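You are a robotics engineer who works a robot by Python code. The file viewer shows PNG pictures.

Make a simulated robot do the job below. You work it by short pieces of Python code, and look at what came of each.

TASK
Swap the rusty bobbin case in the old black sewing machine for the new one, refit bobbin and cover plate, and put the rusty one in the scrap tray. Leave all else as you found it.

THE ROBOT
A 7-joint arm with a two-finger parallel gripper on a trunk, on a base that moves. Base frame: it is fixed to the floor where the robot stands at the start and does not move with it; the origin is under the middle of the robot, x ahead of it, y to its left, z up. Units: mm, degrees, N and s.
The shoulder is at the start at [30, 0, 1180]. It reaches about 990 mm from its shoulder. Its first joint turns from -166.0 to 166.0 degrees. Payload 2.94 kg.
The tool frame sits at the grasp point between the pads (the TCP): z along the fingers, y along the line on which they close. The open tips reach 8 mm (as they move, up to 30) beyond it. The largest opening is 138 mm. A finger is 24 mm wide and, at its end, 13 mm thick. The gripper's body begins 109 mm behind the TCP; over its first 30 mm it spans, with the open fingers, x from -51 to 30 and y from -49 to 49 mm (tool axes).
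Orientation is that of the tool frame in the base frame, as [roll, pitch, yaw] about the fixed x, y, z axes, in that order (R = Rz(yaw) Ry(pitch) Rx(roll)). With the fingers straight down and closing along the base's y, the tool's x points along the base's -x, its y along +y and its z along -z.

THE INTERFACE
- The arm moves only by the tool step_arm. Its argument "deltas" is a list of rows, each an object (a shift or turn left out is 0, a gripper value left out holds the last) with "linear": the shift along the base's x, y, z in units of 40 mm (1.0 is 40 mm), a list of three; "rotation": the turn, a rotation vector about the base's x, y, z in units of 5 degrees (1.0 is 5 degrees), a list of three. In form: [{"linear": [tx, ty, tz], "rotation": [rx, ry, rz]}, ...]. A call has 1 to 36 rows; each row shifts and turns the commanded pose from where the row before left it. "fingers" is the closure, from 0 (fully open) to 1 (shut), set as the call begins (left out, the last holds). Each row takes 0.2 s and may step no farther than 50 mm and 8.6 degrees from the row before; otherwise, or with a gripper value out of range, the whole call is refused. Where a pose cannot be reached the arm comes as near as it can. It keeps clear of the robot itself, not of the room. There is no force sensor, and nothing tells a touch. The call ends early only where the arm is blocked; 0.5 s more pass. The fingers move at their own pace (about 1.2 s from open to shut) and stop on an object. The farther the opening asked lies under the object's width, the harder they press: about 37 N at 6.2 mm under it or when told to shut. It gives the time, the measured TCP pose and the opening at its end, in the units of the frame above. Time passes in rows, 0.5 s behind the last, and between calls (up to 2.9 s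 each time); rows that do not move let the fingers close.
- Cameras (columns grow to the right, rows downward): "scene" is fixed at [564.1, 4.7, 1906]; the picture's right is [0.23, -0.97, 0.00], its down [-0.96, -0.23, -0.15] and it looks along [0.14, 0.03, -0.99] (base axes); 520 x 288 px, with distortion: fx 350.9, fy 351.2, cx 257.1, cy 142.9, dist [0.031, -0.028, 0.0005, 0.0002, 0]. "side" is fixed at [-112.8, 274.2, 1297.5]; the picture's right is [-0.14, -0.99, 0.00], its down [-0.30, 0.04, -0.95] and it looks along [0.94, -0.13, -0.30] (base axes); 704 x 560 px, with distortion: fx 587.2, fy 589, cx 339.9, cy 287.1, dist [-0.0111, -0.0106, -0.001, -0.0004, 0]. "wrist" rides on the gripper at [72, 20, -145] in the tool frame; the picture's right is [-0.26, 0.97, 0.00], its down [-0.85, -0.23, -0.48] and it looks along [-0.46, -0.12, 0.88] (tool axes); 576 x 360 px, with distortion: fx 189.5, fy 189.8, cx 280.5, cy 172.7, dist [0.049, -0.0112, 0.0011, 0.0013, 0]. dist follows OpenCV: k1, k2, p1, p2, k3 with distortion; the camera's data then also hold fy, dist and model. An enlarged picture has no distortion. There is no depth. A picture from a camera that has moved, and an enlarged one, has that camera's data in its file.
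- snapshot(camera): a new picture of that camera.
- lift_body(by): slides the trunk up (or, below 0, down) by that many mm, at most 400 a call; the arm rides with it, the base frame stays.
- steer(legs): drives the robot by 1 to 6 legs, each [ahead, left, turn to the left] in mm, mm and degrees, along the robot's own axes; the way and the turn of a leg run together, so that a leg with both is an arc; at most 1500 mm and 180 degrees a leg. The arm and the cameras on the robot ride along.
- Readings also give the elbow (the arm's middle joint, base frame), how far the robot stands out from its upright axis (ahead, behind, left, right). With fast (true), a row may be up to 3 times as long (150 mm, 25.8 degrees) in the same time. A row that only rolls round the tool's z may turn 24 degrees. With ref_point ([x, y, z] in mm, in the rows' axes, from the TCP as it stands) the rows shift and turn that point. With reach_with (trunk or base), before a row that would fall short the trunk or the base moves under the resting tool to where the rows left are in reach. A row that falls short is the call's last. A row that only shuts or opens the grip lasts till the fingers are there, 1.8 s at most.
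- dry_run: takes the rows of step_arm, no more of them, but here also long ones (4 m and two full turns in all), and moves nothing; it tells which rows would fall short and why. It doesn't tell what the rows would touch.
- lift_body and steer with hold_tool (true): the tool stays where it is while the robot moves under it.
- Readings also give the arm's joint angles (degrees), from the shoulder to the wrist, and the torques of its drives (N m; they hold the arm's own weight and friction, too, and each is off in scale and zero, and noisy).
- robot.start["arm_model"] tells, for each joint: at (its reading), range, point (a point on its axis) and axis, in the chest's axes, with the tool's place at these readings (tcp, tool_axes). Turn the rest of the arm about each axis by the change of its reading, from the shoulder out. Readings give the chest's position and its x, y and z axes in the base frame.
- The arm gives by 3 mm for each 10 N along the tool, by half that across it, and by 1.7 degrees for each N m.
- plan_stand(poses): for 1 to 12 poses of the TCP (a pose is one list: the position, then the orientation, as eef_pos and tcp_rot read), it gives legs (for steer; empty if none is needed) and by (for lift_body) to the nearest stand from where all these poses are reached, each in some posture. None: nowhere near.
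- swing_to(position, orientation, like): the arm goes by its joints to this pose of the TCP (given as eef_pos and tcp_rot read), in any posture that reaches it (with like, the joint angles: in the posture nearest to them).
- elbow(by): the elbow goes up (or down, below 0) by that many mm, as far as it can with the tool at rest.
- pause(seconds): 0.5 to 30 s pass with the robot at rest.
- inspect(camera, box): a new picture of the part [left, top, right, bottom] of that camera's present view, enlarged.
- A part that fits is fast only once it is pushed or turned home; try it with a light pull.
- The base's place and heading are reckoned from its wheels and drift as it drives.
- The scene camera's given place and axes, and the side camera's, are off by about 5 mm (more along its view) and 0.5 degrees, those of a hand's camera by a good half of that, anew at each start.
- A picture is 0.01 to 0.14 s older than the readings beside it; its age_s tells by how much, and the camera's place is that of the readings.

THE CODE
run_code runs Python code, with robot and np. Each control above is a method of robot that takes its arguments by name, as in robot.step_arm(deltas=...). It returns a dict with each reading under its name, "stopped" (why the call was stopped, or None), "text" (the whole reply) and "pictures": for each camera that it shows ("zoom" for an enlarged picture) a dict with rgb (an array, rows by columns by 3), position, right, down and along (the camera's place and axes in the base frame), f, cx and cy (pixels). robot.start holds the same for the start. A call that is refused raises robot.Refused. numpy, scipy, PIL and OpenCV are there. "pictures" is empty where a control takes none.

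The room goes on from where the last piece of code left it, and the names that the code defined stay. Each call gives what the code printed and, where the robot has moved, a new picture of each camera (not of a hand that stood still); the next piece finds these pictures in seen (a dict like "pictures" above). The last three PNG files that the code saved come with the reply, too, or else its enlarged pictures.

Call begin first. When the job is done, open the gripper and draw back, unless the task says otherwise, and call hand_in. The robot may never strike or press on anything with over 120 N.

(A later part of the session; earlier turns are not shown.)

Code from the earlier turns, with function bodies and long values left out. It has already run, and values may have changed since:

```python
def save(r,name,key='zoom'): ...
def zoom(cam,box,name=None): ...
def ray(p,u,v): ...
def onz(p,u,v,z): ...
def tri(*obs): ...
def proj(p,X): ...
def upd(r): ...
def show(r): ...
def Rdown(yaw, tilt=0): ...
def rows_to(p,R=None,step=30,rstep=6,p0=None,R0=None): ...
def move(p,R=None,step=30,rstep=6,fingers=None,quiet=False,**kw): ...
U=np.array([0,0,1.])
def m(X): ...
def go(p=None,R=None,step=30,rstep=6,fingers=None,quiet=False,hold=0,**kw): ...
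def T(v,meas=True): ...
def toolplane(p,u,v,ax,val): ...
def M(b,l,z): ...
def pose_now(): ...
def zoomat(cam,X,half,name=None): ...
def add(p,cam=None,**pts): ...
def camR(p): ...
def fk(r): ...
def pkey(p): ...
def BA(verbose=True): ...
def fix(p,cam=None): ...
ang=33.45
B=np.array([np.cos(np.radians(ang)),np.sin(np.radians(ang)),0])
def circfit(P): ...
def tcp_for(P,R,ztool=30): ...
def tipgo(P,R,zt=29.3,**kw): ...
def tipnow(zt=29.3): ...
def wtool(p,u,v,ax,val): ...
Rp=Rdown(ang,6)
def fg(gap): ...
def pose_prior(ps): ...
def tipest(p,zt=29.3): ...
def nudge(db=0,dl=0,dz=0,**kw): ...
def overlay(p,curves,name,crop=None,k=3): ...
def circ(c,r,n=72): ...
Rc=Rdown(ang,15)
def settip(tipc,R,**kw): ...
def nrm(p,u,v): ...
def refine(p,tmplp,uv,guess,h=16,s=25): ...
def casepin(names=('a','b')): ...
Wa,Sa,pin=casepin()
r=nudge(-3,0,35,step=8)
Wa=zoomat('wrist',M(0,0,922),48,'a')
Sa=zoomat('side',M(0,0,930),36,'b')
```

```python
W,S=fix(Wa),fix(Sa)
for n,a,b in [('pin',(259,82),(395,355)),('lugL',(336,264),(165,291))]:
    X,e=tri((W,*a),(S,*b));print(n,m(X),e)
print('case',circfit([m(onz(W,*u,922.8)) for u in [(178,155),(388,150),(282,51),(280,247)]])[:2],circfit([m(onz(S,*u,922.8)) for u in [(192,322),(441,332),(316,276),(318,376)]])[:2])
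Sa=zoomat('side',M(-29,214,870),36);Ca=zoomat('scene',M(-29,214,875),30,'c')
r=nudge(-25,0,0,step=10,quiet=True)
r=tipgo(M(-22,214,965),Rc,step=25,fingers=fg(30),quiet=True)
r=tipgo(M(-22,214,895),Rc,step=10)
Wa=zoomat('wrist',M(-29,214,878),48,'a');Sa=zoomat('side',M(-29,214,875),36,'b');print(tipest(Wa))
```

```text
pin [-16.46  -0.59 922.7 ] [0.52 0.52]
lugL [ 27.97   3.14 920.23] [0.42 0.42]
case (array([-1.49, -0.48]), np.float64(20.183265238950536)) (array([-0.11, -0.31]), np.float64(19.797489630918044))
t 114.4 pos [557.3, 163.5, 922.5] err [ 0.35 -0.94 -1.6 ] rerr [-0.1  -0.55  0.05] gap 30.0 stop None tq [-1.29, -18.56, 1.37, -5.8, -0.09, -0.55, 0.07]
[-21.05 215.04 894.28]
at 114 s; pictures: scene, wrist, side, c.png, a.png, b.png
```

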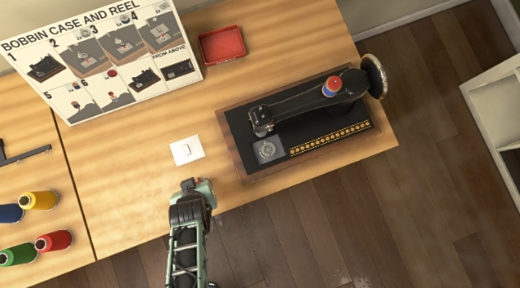

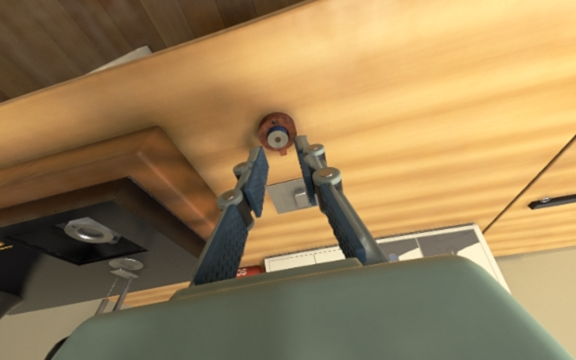

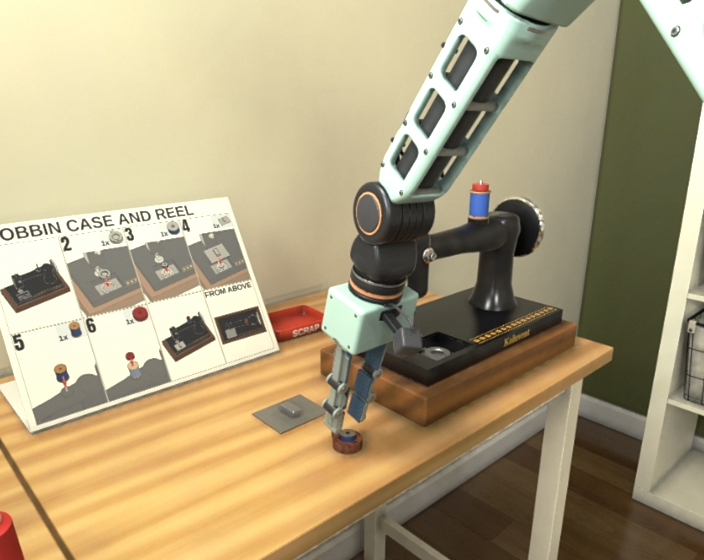

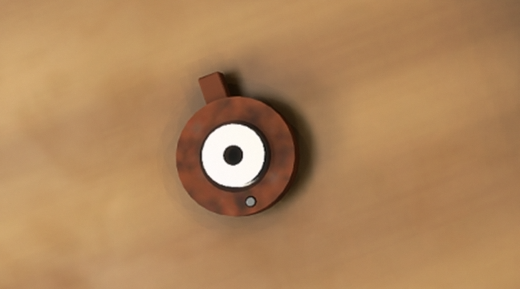

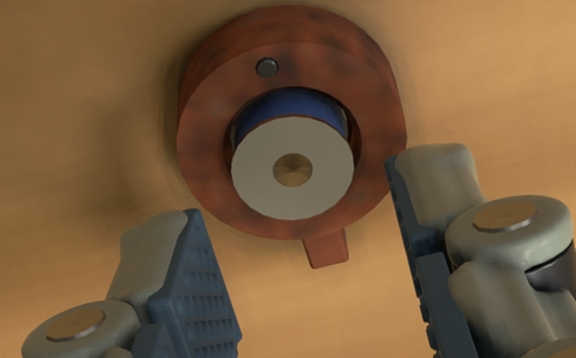

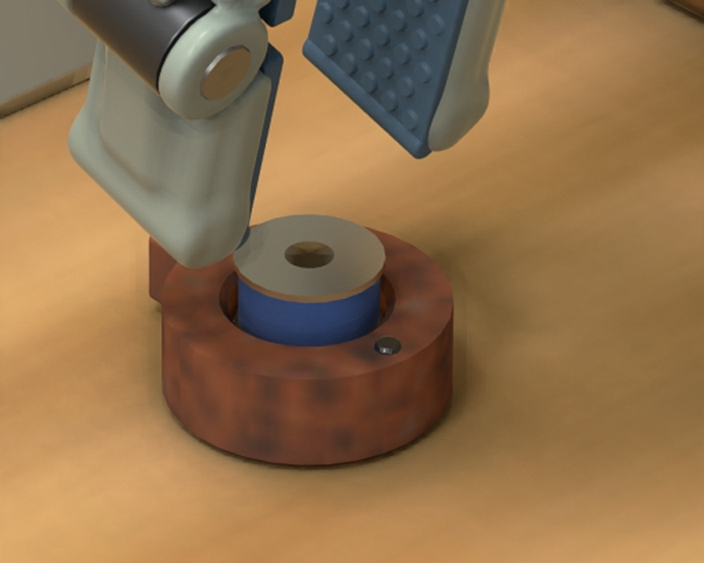

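```python
X,e=tri((fix(Wa),292,170),(fix(Sa),309,254),(fix(Ca),233,155));bob=m(X);print(bob,e)
te=tipest(Wa)
tgt=bob+[5.5,0,-6.5+3.3]
r=nudge(*(tgt-te+[0,0,4]),step=4)
Wa=zoomat('wrist',X,48);te=tipest(Wa);print(te,tgt)
r=nudge(0,0,-2);t0=r['joint torques'][1]
r=nudge(0,0,-2);print(tipnow())
Wa=zoomat('wrist',X,48,'a');Sa=zoomat('side',X,36,'b');print(tipest(Wa))
```

```text
[-27.87 215.11 880.39] [0.56 0.33 0.34]
t 115.6 pos [556.0, 160.7, 910.0] err [ 0.18 -3.07 -1.01] rerr [-0.1  -0.55  0.05] gap 30.0 stop None tq [-1.43, -18.55, 1.54, -5.28, 0.04, -0.55, 0.1]
[-23.12 213.62 881.59] [-22.37 215.11 877.19]
t 116.2 pos [556.6, 162.2, 907.4] err [ 0.78 -1.57 -1.61] rerr [-0.1  -0.55  0.05] gap 30.0 stop None tq [-1.23, -17.86, 1.49, -5.73, -0.06, -0.59, 0.07]
t 116.6 pos [555.8, 161.5, 905.7] err [-0.02 -2.27 -1.31] rerr [-0.1  -0.55  0.05] gap 30.0 stop None tq [-0.56, -17.51, 1.74, -5.46, -0.01, -0.53, -0.01]
[-23.2  213.25 877.45]
[-23.14 214.31 877.74]
at 117 s; pictures: scene, wrist, side, a.png, b.png
```

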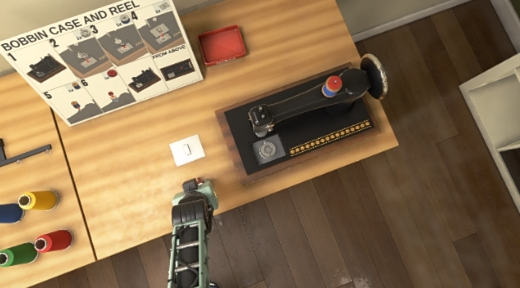

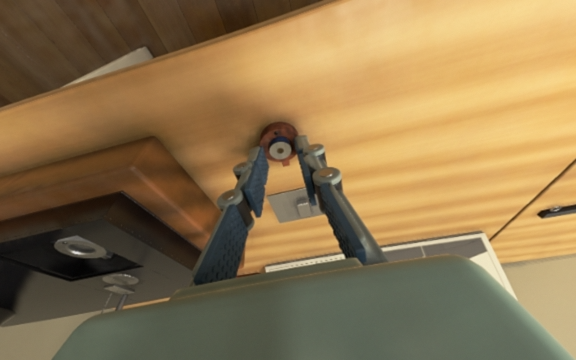

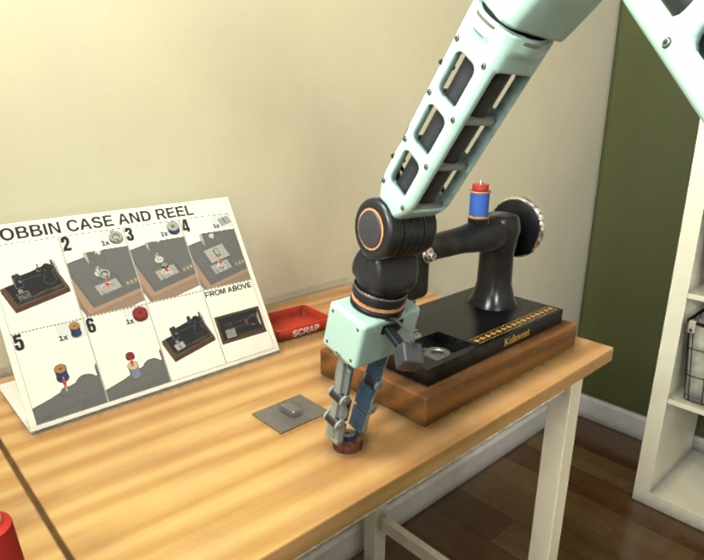

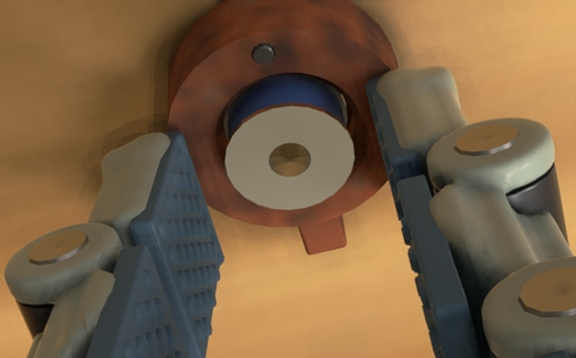

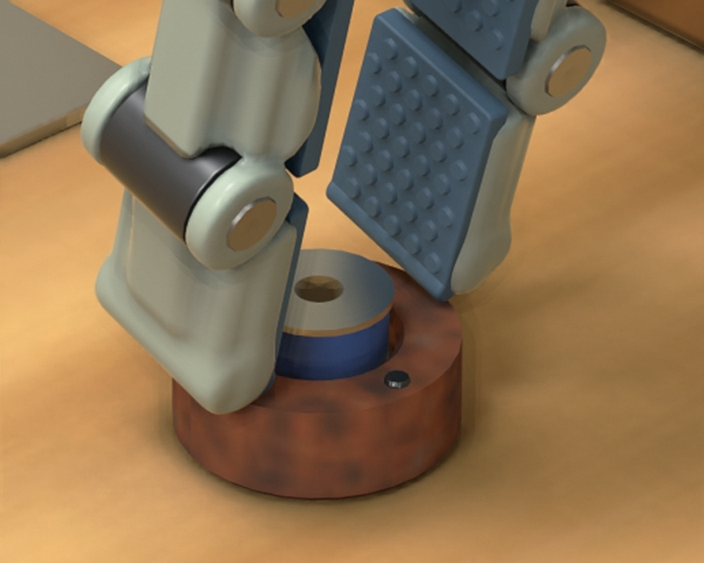

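```python
r=nudge(0.6,0.7,-0.9);print(tipnow())
r=go(fingers=fg(18.3),hold=3)
Wb0=zoomat('wrist',X,48,'a');print(tipest(Wb0))
r=nudge(0,0,5,step=1.5)
rr=robot.pause(seconds=1);print(rr['finger_gap']);upd(rr)
Wb1=zoomat('wrist',X,48,'b');Sb1=zoomat('side',X,36,'c');print(tipest(Wb1))
```

```text
t 117.0 pos [557.5, 163.6, 906.0] err [ 1.57 -1.08 -0.11] rerr [-0.1  -0.55  0.05] gap 29.6 stop None tq [-1.69, -16.74, 1.7, -5.22, 0.02, -0.44, 0.09]
[-20.62 214.07 877.75]
t 118.2 pos [557.1, 164.0, 905.6] err [ 1.17 -0.68 -0.51] rerr [-0.1  -0.55  0.15] gap 20.8 stop None tq [-0.61, -16.81, 1.3, -4.69, -0.09, -0.29, 0.02]
[-20.92 215.4  877.64]
t 119.5 pos [555.4, 163.8, 908.5] err [-0.53 -0.88 -2.61] rerr [-0.16 -0.46 -0.05] gap 20.8 stop None tq [-0.47, -18.56, 1.92, -5.88, 0.07, -0.38, 0.0]
20.8
[-22.86 215.46 880.88]
at 120 s; pictures: scene, wrist, side, a.png, b.png, c.png
```

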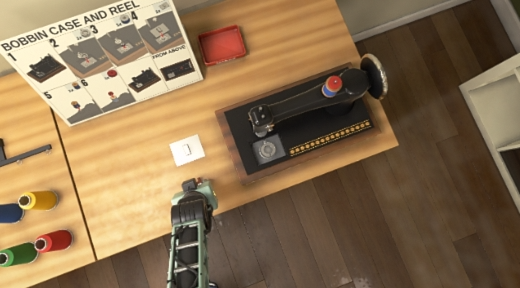

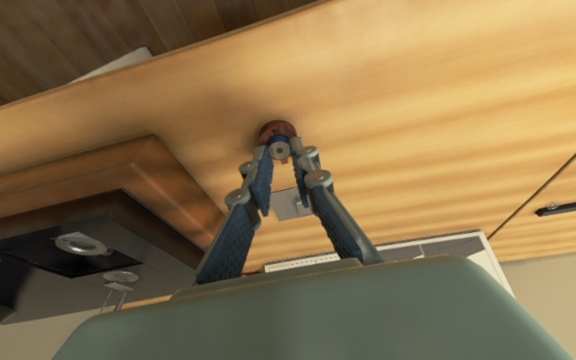

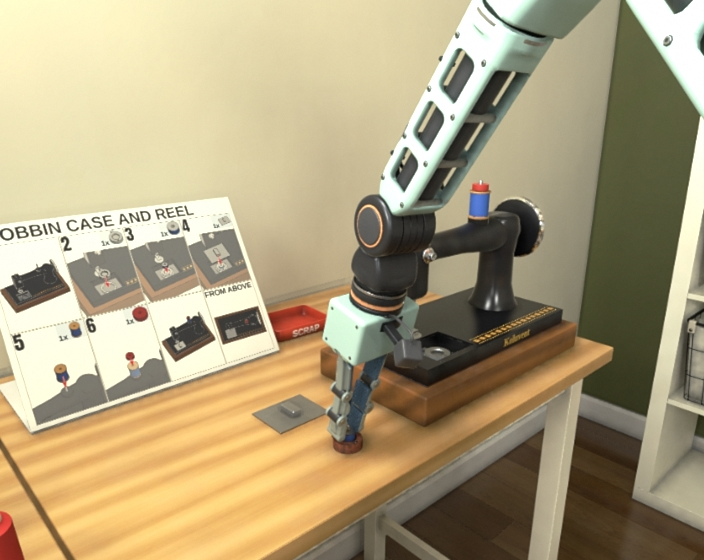

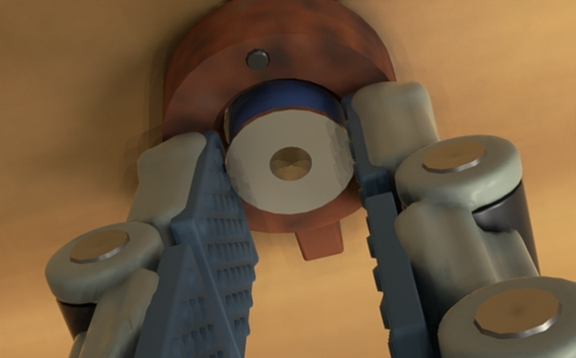

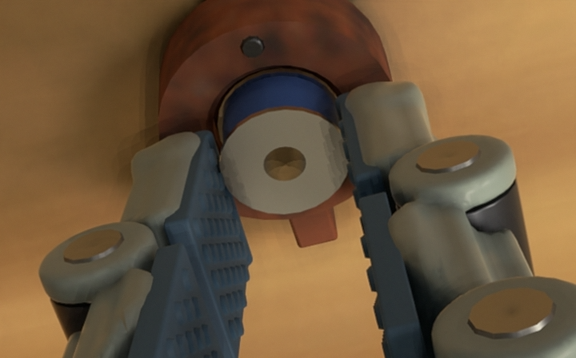

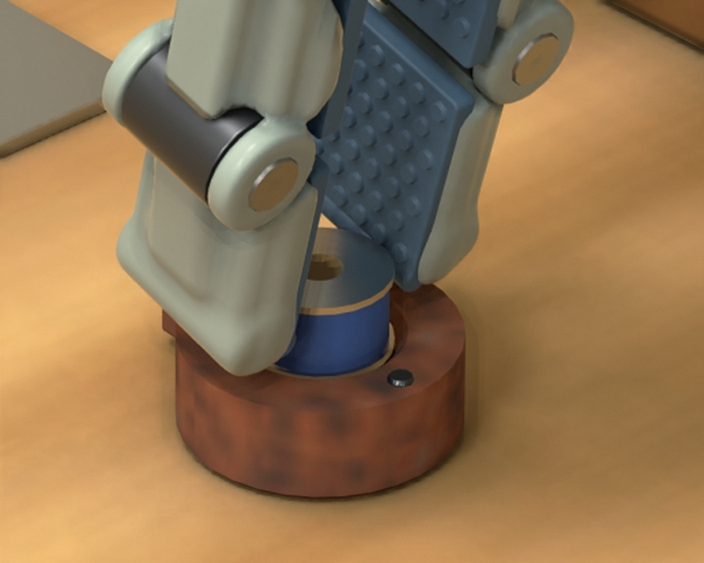

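```python
r=nudge(0,0,10,step=3,quiet=True)
r=nudge(0,0,66,step=10,quiet=True)
assert r['finger_gap']>20
OFF=np.array([0,-1.7,-1.6])
r=tipgo(M(-15,0,957),Rc,step=14,quiet=True)
assert r['finger_gap']>20
r=tipgo(M(5,-0.4,956),Rc,step=6,quiet=True)
r=tipgo(M(5.5,-0.4,935),Rc,step=4)
Wa=zoomat('wrist',M(0,0,928),48,'a');print(tipest(Wa))
Sa=zoomat('side',M(0,0,930),36,'b')
```

```text
t 129.6 pos [698.4, -0.8, 962.8] err [ 0.62 -1.51 -2.1 ] rerr [-0.05 -0.63  0.04] gap 20.8 stop None tq [-0.91, -22.79, 2.65, -7.08, 0.17, -0.37, 0.07]
[  6.78   0.1  935.53]
at 130 s; pictures: scene, wrist, side, a.png, b.png
```

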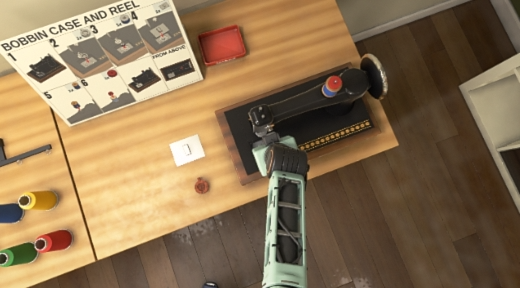

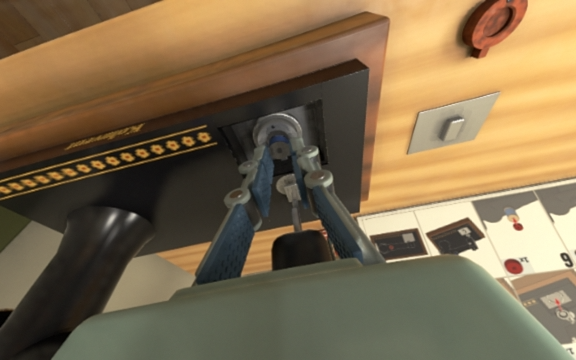

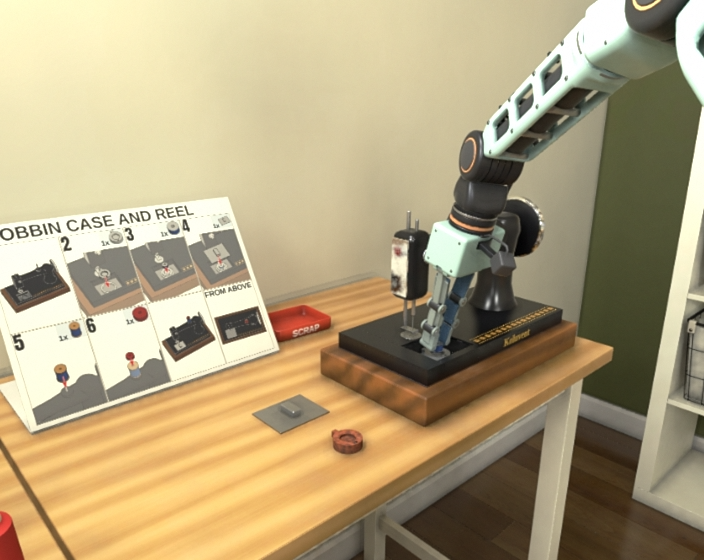

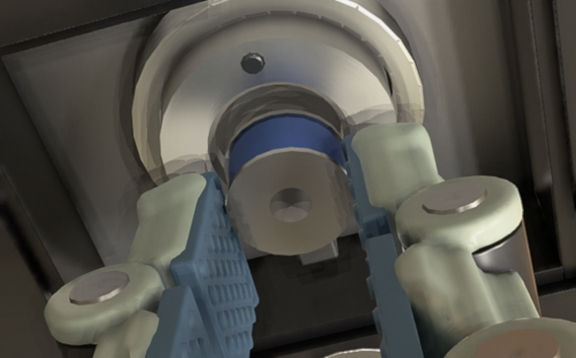

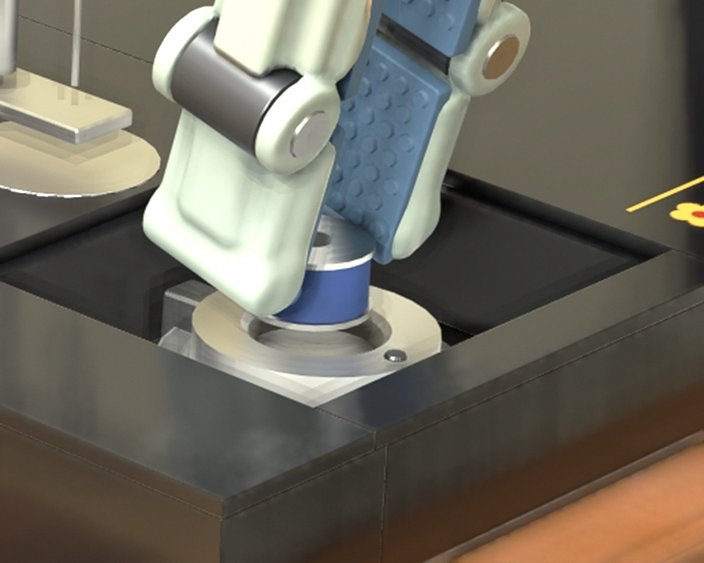

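```python
PIN=M(-16.1,-0.5,923.1)
def anchored(p,uv,X):
    W=fix(p);o,d=ray(W,*uv);sh=(X-o)-((X-o)@d)*d;W['position']=W['position']+sh;return W,sh
W,sh=anchored(Wa,(253,62),PIN);print('shift',sh)
S=fix(Sa)
X,e=tri((W,291,205),(S,310,238));print('bobbin top',m(X),e)
print('pocket',circfit([m(onz(W,*u,922.8)) for u in [(208,150),(280,83),(340,113),(225,108)]])[:2])
overlay(W,[(circ(M(-.1,-.4,922.8),12.1),'cyan'),(circ(X,10.45),'lime'),(circ(X-11.5*U,10.45),'yellow')],'a',(150,30,420,280),4)
overlay(S,[(circ(M(-.1,-.4,922.8),12.1),'cyan'),(circ(X,10.45),'lime'),(circ(X-11.5*U,10.45),'yellow')],'b',(200,190,450,400),4)
```

```text
shift [-0.02 -0.21 -0.05]
bobbin top [  2.02  -0.11 937.35] [0.11 0.11]
pocket (array([ 0.45, -0.76]), np.float64(11.790623522116997))
at 130 s; pictures: a.png, b.png
```

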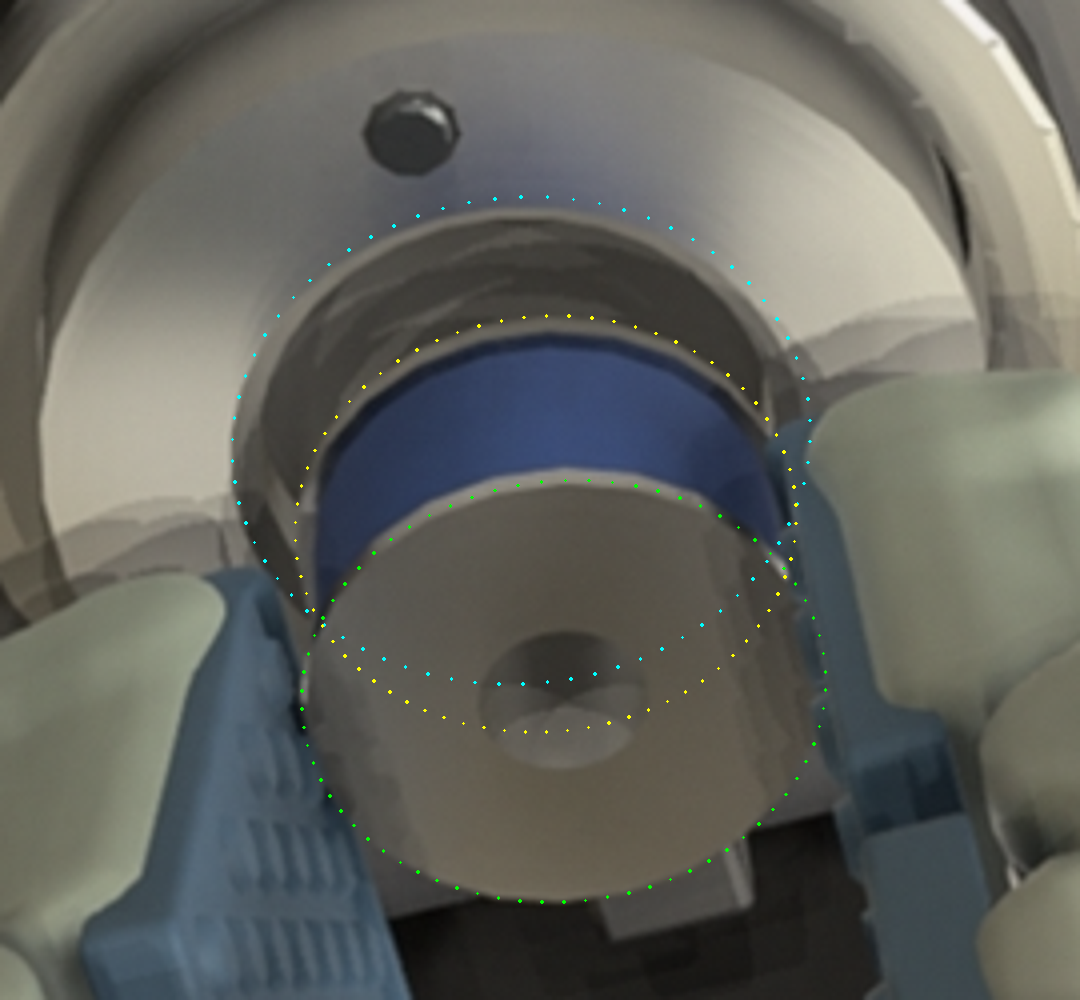

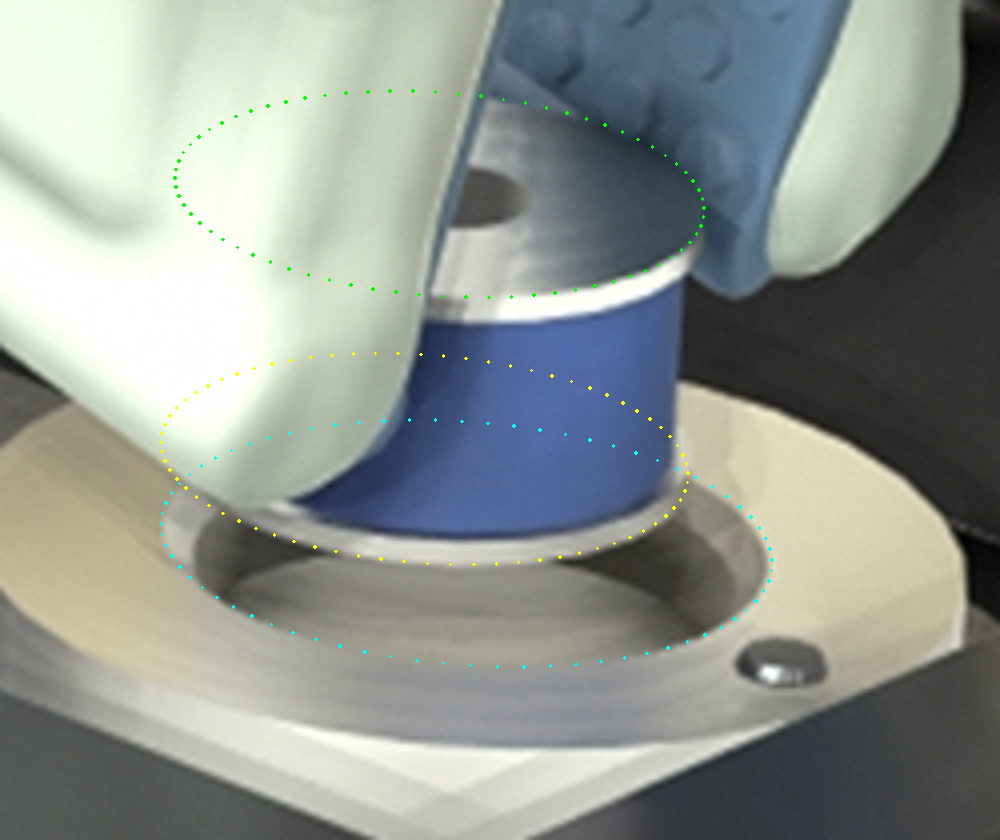

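```python
Wbt,Sbt=Wa,Sa
def bobpos(names=('a','b')):
    Wa=zoomat('wrist',M(0,0,928),48,names[0]);Sa=zoomat('side',M(0,0,930),36,names[1])
    up,mp=refine(Wa,Wbt,(253,62),proj(fix(Wa),PIN),h=14,s=14)
    W,sh=anchored(Wa,up,PIN);S=fix(Sa)
    gw=np.array([291-Wbt['cx']+Wa['cx'],205-Wbt['cy']+Wa['cy']]);uw,mw=refine(Wa,Wbt,(291,205),gw,h=28,s=12)
    g=proj(S,T([0,0,29.3])-4.8*B+2*U)+[20,5];us,ms=refine(Sa,Sbt,(330,243),g,h=24,s=20);us=us-[20,5]
    X,e=tri((W,*uw),(S,*us));print('bob',m(X),e,uw-gw,us,np.round([mp,mw,ms],2),sh,'tip',tipest(Wa));return Wa,Sa,m(X)
r=nudge(-1.8,-0.4,-2);Wa,Sa,bp=bobpos()
```

```text
t 130.3 pos [696.9, -2.8, 960.4] err [ 0.4  -2.18 -2.5 ] rerr [-0.05 -0.63  0.04] gap 20.8 stop None tq [-1.19, -22.33, 2.66, -7.54, 0.2, -0.34, 0.07]
bob [ -1.43  -0.34 935.09] [0.09 0.09] [0.  0.9] [327 257] [0.95 0.97 0.99] [ 0.05 -0.18 -0.01] tip [  3.93  -0.23 932.13]
at 130 s; pictures: scene, wrist, side, a.png, b.png
```

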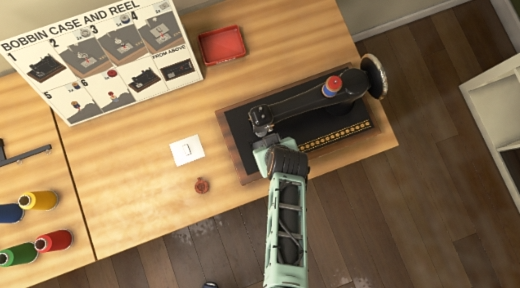

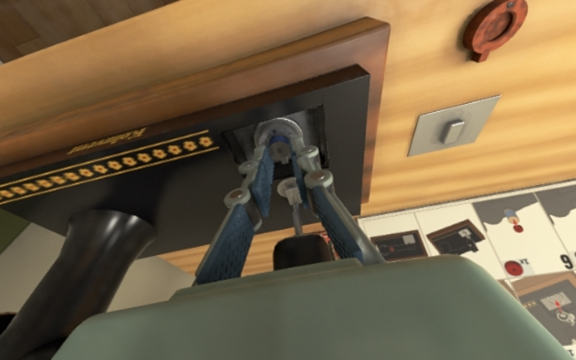

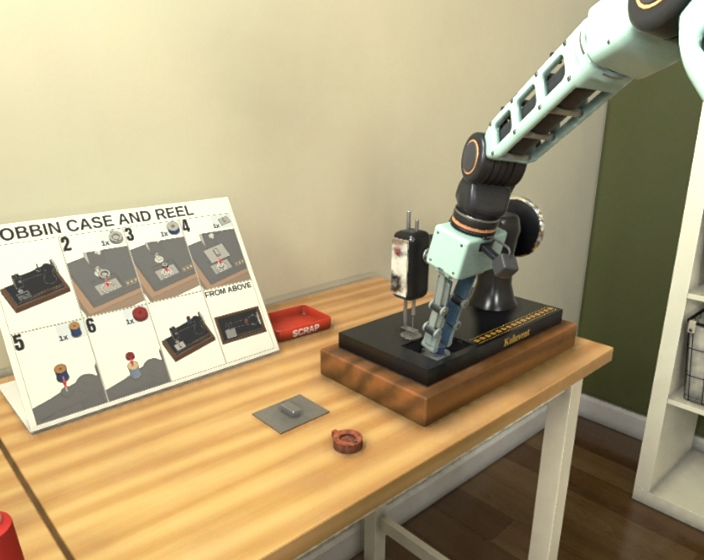

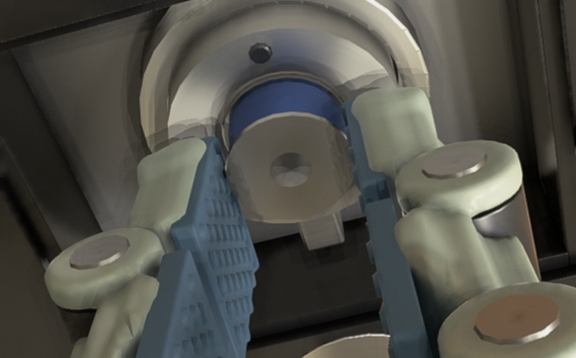

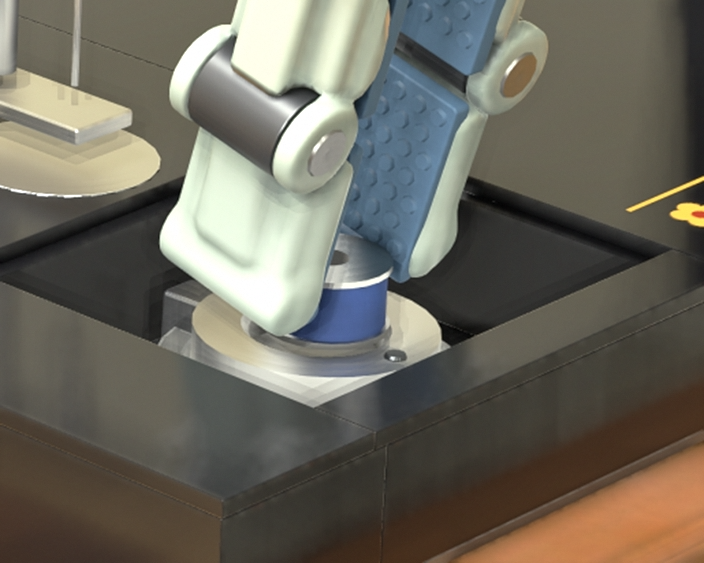

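```python
tg=np.array([-0.1,-0.45])
for i in range(8):
    e=tg-bp[:2]
    dz=-1.5 if np.linalg.norm(e)<0.7 else 0
    r=nudge(0.6*e[0],0.6*e[1],dz);Wa,Sa,bp=bobpos()
    if bp[2]<930.2 or r['joint torques'][1]>-20.9: break
```

```text
t 130.6 pos [696.7, -1.4, 960.4] err [-0.5  -1.17 -2.5 ] rerr [-0.05 -0.63  0.04] gap 20.8 stop None tq [-1.1, -21.79, 2.62, -7.32, 0.2, -0.39, 0.0]
bob [ -0.44  -0.59 935.36] [0.04 0.04] [-0.2 -0.1] [323 253] [0.96 0.98 0.99] [ 0.05 -0.02  0.02] tip [  4.62  -0.57 932.84]
t 131.0 pos [697.4, -1.3, 958.5] err [ 0.08 -1.25 -2.9 ] rerr [-0.05 -0.63  0.04] gap 20.8 stop None tq [-0.88, -22.09, 2.57, -7.29, 0.15, -0.45, 0.03]
bob [ -0.63  -0.39 934.3 ] [0.09 0.09] [ 0.1 -0.4] [323 260] [0.95 0.98 0.99] [ 0.2  -0.28  0.05] tip [  4.97  -0.19 931.14]
t 131.5 pos [697.4, -1.8, 956.8] err [-0.21 -1.9  -3.1 ] rerr [-0.1  -0.55  0.05] gap 20.8 stop None tq [-0.79, -22.6, 2.57, -6.97, 0.15, -0.5, 0.04]
bob [  0.57  -0.77 931.75] [0.13 0.13] [ 0.  -0.2] [318 272] [0.96 0.98 1.  ] [ 0.03 -0.32 -0.06] tip [  5.8   -0.5  929.43]
t 132.0 pos [696.3, -1.8, 957.3] err [-0.86 -1.84 -2.6 ] rerr [-0.05 -0.63  0.04] gap 20.8 stop None tq [-0.18, -22.54, 2.69, -7.07, 0.21, -0.34, -0.02]
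bob [ -0.26  -0.52 932.07] [0.09 0.09] [ 0.1 -0.4] [321 272] [0.97 0.98 0.99] [ 0.47 -0.06  0.26] tip [  4.48  -0.27 929.39]
t 132.4 pos [697.1, -1.1, 955.3] err [-0.12 -1.23 -3.1 ] rerr [-0.05 -0.63  0.04] gap 20.8 stop None tq [-0.97, -21.81, 2.62, -7.03, 0.19, -0.35, 0.03]
bob [  0.39  -0.06 929.87] [0.05 0.05] [0.1 0.7] [315 284] [0.94 0.98 0.99] [-0.02 -0.24 -0.07] tip [  4.8    0.22 928.33]
at 132 s; pictures: scene, wrist, side, a.png, b.png
```

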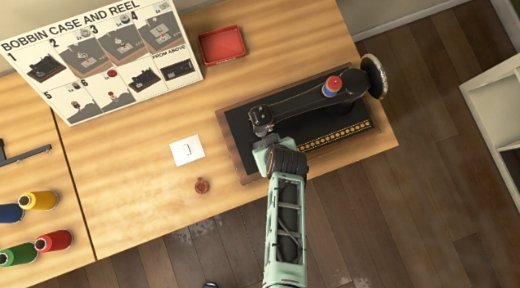

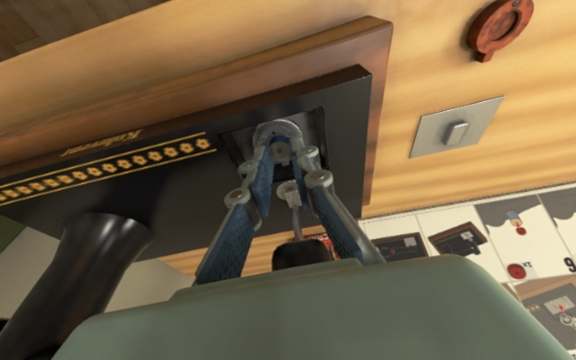

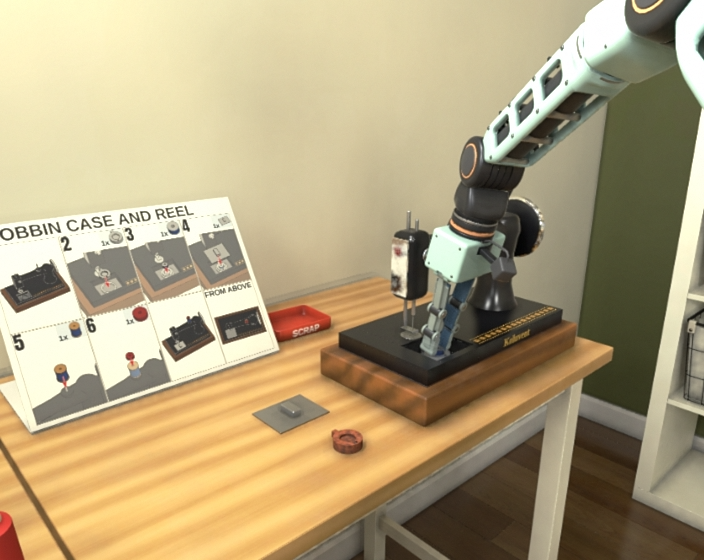

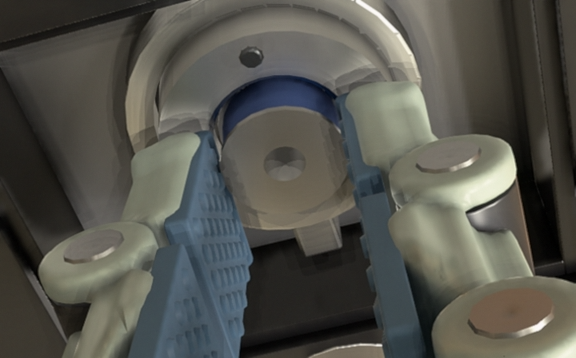

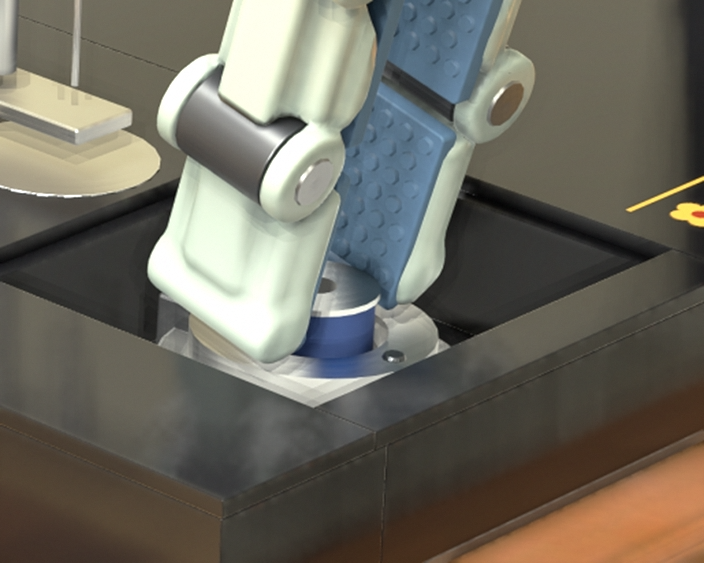

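```python
r=nudge(-0.2,-0.2,-1.0)
r=go(fingers=fg(32),hold=2)
r=nudge(-1,0,12,step=3,quiet=True)
r=nudge(-5,0,30,step=8,quiet=True)
Wa=zoomat('wrist',M(0,0,922),48,'a');Sa=zoomat('side',M(0,0,925),45,'b')
r=nudge(-20,0,0,step=10,quiet=True)
r=tipgo(M(-20,190,968),Rdown(ang,10),step=25,quiet=True)
r=tipgo(M(86,219,890),Rp,step=20,fingers=fg(30))
Ca=zoomat('scene',M(0,0,925),30,'c')
```

```text
t 132.7 pos [697.1, -1.1, 955.3] err [-0.06 -0.95 -2.1 ] rerr [-0.05 -0.63  0.04] gap 20.8 stop None tq [-0.76, -22.3, 2.76, -6.96, 0.2, -0.33, 0.04]
t 133.7 pos [697.5, -1.7, 955.2] err [ 0.34 -1.55 -2.2 ] rerr [-0.05 -0.63  0.04] gap 32.1 stop None tq [-0.84, -21.93, 2.63, -7.27, 0.19, -0.41, 0.04]
t 140.9 pos [647.3, 230.9, 919.0] err [-0.48  0.26 -1.74] rerr [-0.   -0.36 -0.17] gap 29.5 stop None tq [-0.61, -23.52, 2.17, -6.74, 0.04, -0.24, 0.0]
at 141 s; pictures: scene, wrist, side, a.png, b.png, c.png
```

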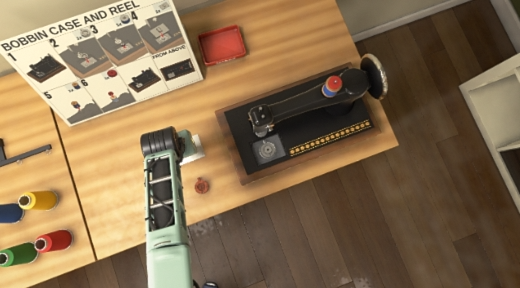

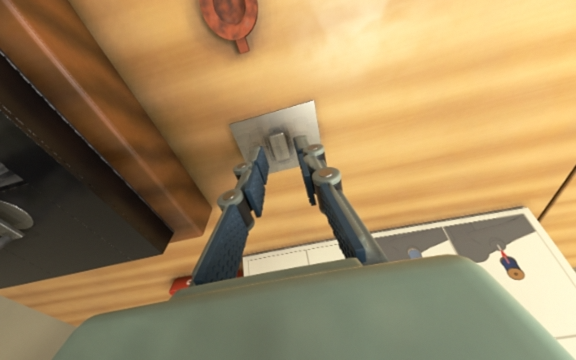

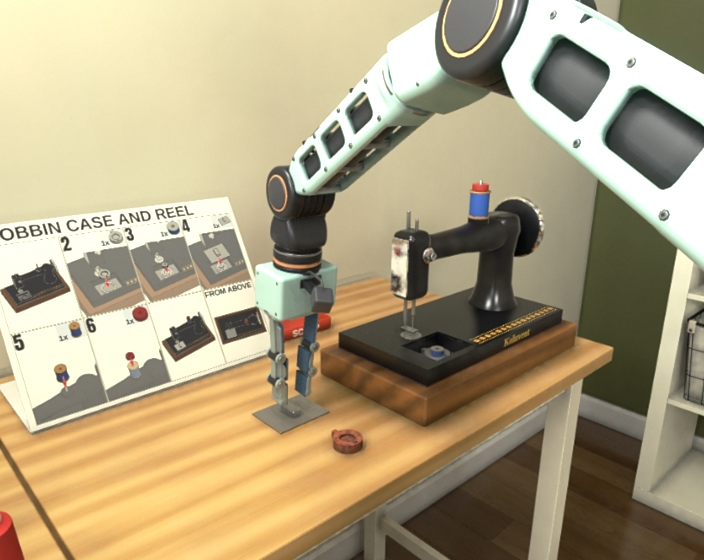

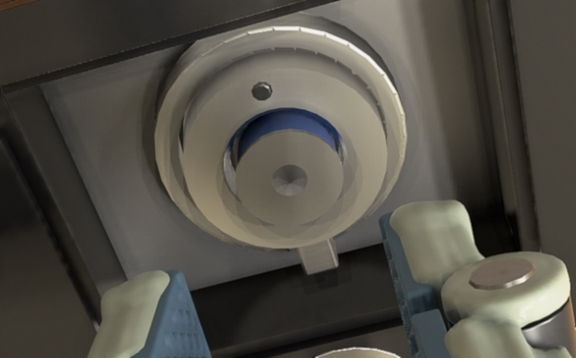

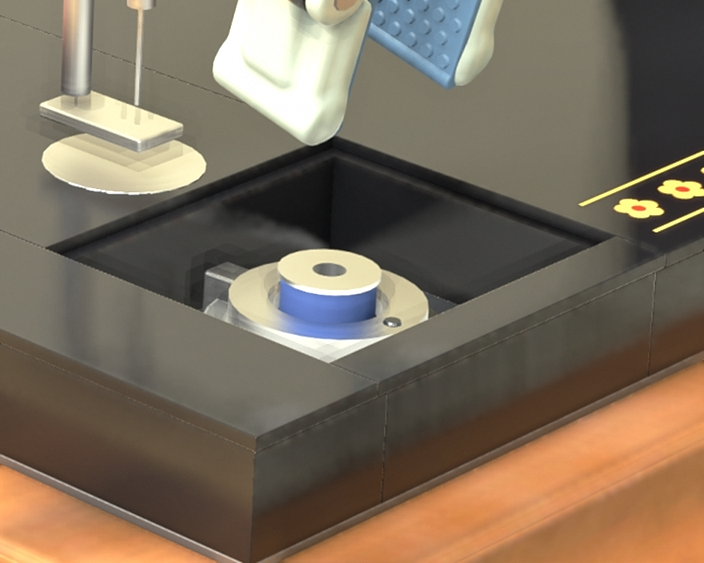

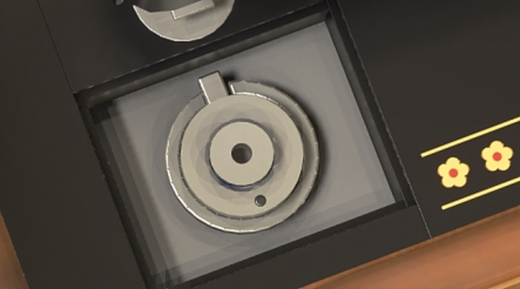

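```python
print('bobbin',m(tri((fix(Sa),329,270),(fix(Ca),241,153))[0]),'pin',m(tri((fix(Sa),392,321),(fix(Ca),260,200))[0]))
Wa=zoomat('wrist',M(90,219,862),66,'a');Sa=zoomat('side',M(90,220,865),50,'b');print(tipest(Wa))
```

```text
bobbin [ -0.6    1.06 929.12] pin [-16.32   0.34 923.11]
[ 86.95 220.96 889.89]
at 141 s; pictures: a.png, b.png
```

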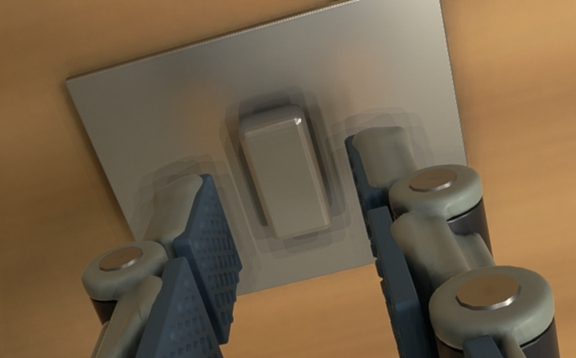

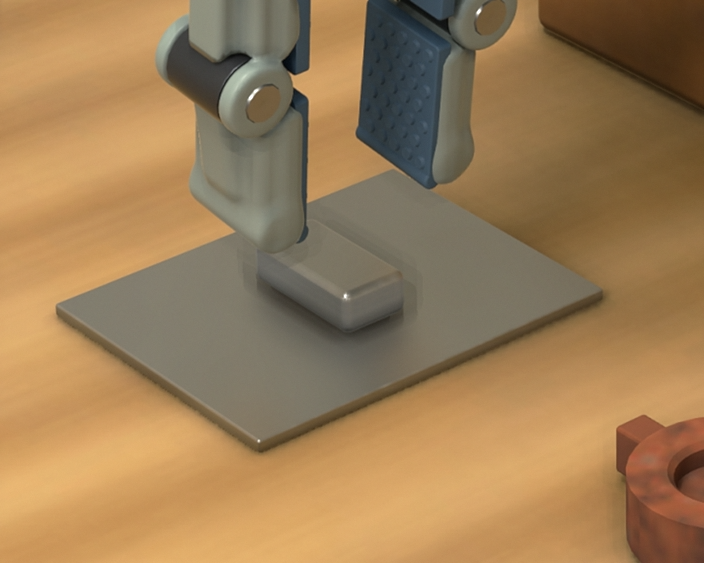

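```python
S=fix(Sa);X,e=tri((fix(Wa),66,81),(S,602,291));print(m(X),e)
pc=np.array([m(onz(S,*uv,X[2])) for uv in [(56,305),(260,441),(602,291),(393,169)]]);print(pc,pc.mean(0))
c=pc.mean(0);te=tipest(Wa)
r=nudge(c[0]-3.5-te[0],c[1]-te[1],c[2]+5-te[2],step=5)
Wa=zoomat('wrist',M(90,219,862),66);te=tipest(Wa);print(te)
r=nudge(0.6*(c[0]-3.5-te[0]),0.6*(c[1]-te[1]),-2);t0=r['joint torques'][1]
for i in range(4):
    r=nudge(0,0,-1.2);print(tipnow())
    if r['joint torques'][1]>t0+1.5: break
r=go(fingers=0.91,hold=3)
Wa=zoomat('wrist',M(90,219,862),75,'a');print(tipest(Wa))
r=nudge(0,0,8,step=2)
rr=robot.pause(seconds=1.5);print(rr['finger_gap']);upd(rr)
Wa=zoomat('wrist',M(90,219,868),75,'b');Sa=zoomat('side',M(90,220,865),50,'c');print(tipest(Wa))
```

```text
[ 55.63 174.94 860.96] [0.12 0.12]
[[126.74 263.48 860.96]
 [ 56.14 262.98 860.96]
 [ 55.57 174.84 860.96]
 [126.88 174.44 860.96]] [ 91.33 218.94 860.96]
t 142.1 pos [648.8, 228.3, 895.0] err [-0.83 -1.13 -1.81] rerr [ 0.05 -0.44 -0.17] gap 29.5 stop None tq [-0.91, -24.19, 1.86, -6.81, -0.07, -0.27, 0.06]
[ 87.36 218.31 865.73]
t 142.8 pos [650.9, 228.3, 892.5] err [ 1.24 -1.6  -2.31] rerr [ 0.14 -0.39 -0.16] gap 29.5 stop None tq [-1.65, -22.45, 1.98, -7.06, 0.14, -0.26, 0.09]
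t 143.1 pos [650.9, 228.4, 892.4] err [ 1.24 -1.5  -1.21] rerr [ 0.22 -0.33 -0.05] gap 29.5 stop None tq [-0.99, -20.64, 1.93, -6.2, 0.11, -0.33, 0.01]
[ 88.51 216.83 863.28]
t 144.5 pos [649.4, 230.2, 893.9] err [-0.26  0.3   0.29] rerr [ 0.3  -0.28 -0.04] gap 16.0 stop None tq [-0.77, -21.65, 1.63, -5.93, -0.04, 0.0, 0.03]
[ 88.47 219.06 864.28]
t 145.8 pos [650.2, 230.2, 899.5] err [ 0.54  0.3  -2.11] rerr [ 0.3  -0.28 -0.04] gap 16.0 stop None tq [-0.77, -24.7, 2.03, -7.72, 0.03, -0.15, 0.05]
16.0
[ 89.14 218.6  870.68]
at 147 s; pictures: scene, wrist, side, a.png, b.png, c.png
```

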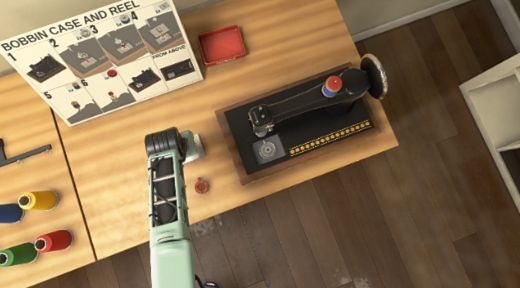

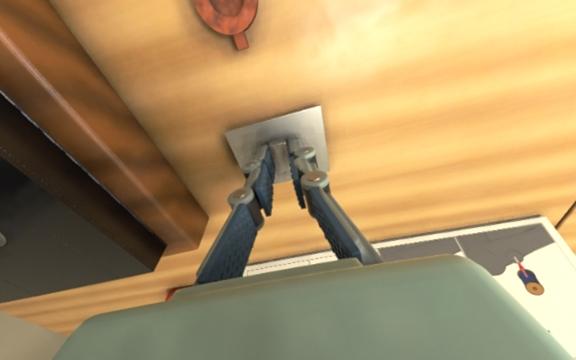

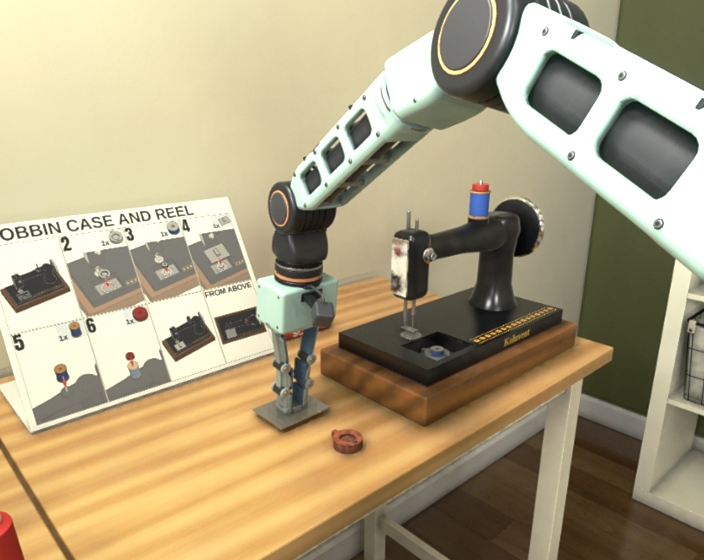

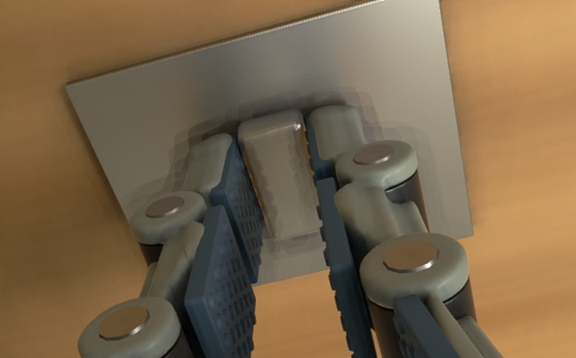

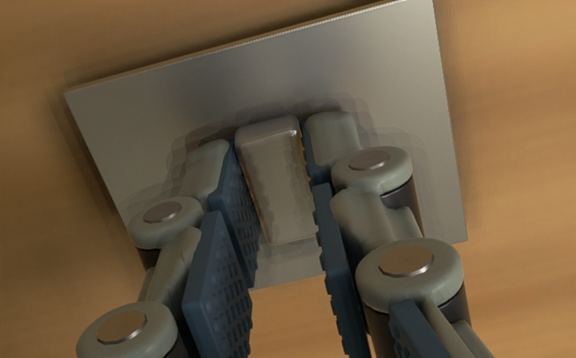

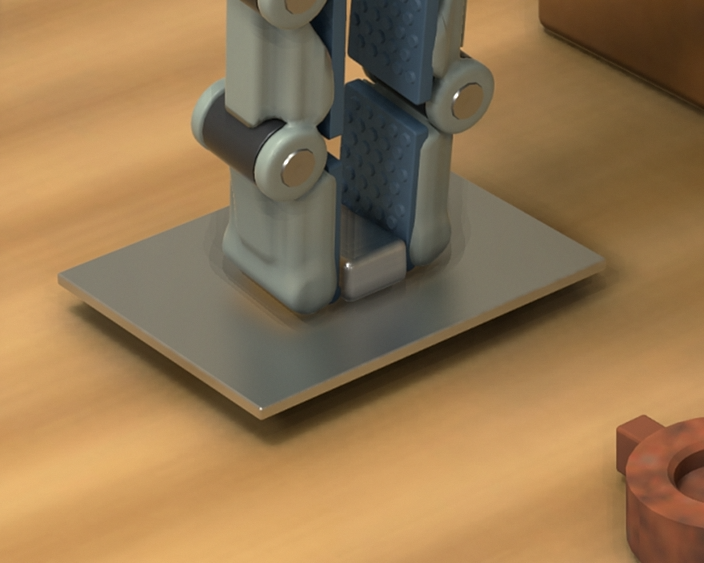

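```python
rr=robot.pause(seconds=2);upd(rr)
Sb=zoomat('side',M(90,220,865),50)
mv=[refine(Sb,Sa,uv,uv,h=14,s=8)[0]-uv for uv in [(60,276),(261,408),(604,260)]];print(rr['finger_gap'],mv)
assert np.abs(mv).max()<=1
r=nudge(0,0,15,step=5,quiet=True)
OFF=np.array([0,-1.2,-1.8])
r=tipgo(M(-18,200,953),Rp,step=10,quiet=True)
assert r['finger_gap']>15
r=tipgo(M(-18,0,953),Rp,step=12,quiet=True)
assert r['finger_gap']>15
r=tipgo(M(-6,0,946),Rp,step=4,quiet=True)
r=tipgo(M(-3.5,0,943),Rp,step=2)
Wa=zoomat('wrist',M(0,0,935),80,'a');Sa=zoomat('side',M(0,0,945),45,'b');print(tipest(Wa))
```

```text
16.0 [array([0, 0]), array([0, 0]), array([0, 0])]
t 158.9 pos [695.8, -1.8, 972.0] err [ 1.98  0.12 -1.94] rerr [ 0.22 -0.33 -0.15] gap 16.0 stop None tq [-0.72, -24.22, 2.02, -7.72, 0.09, -0.26, 0.03]
[ -0.47   0.63 943.19]
at 159 s; pictures: scene, wrist, side, a.png, b.png
```

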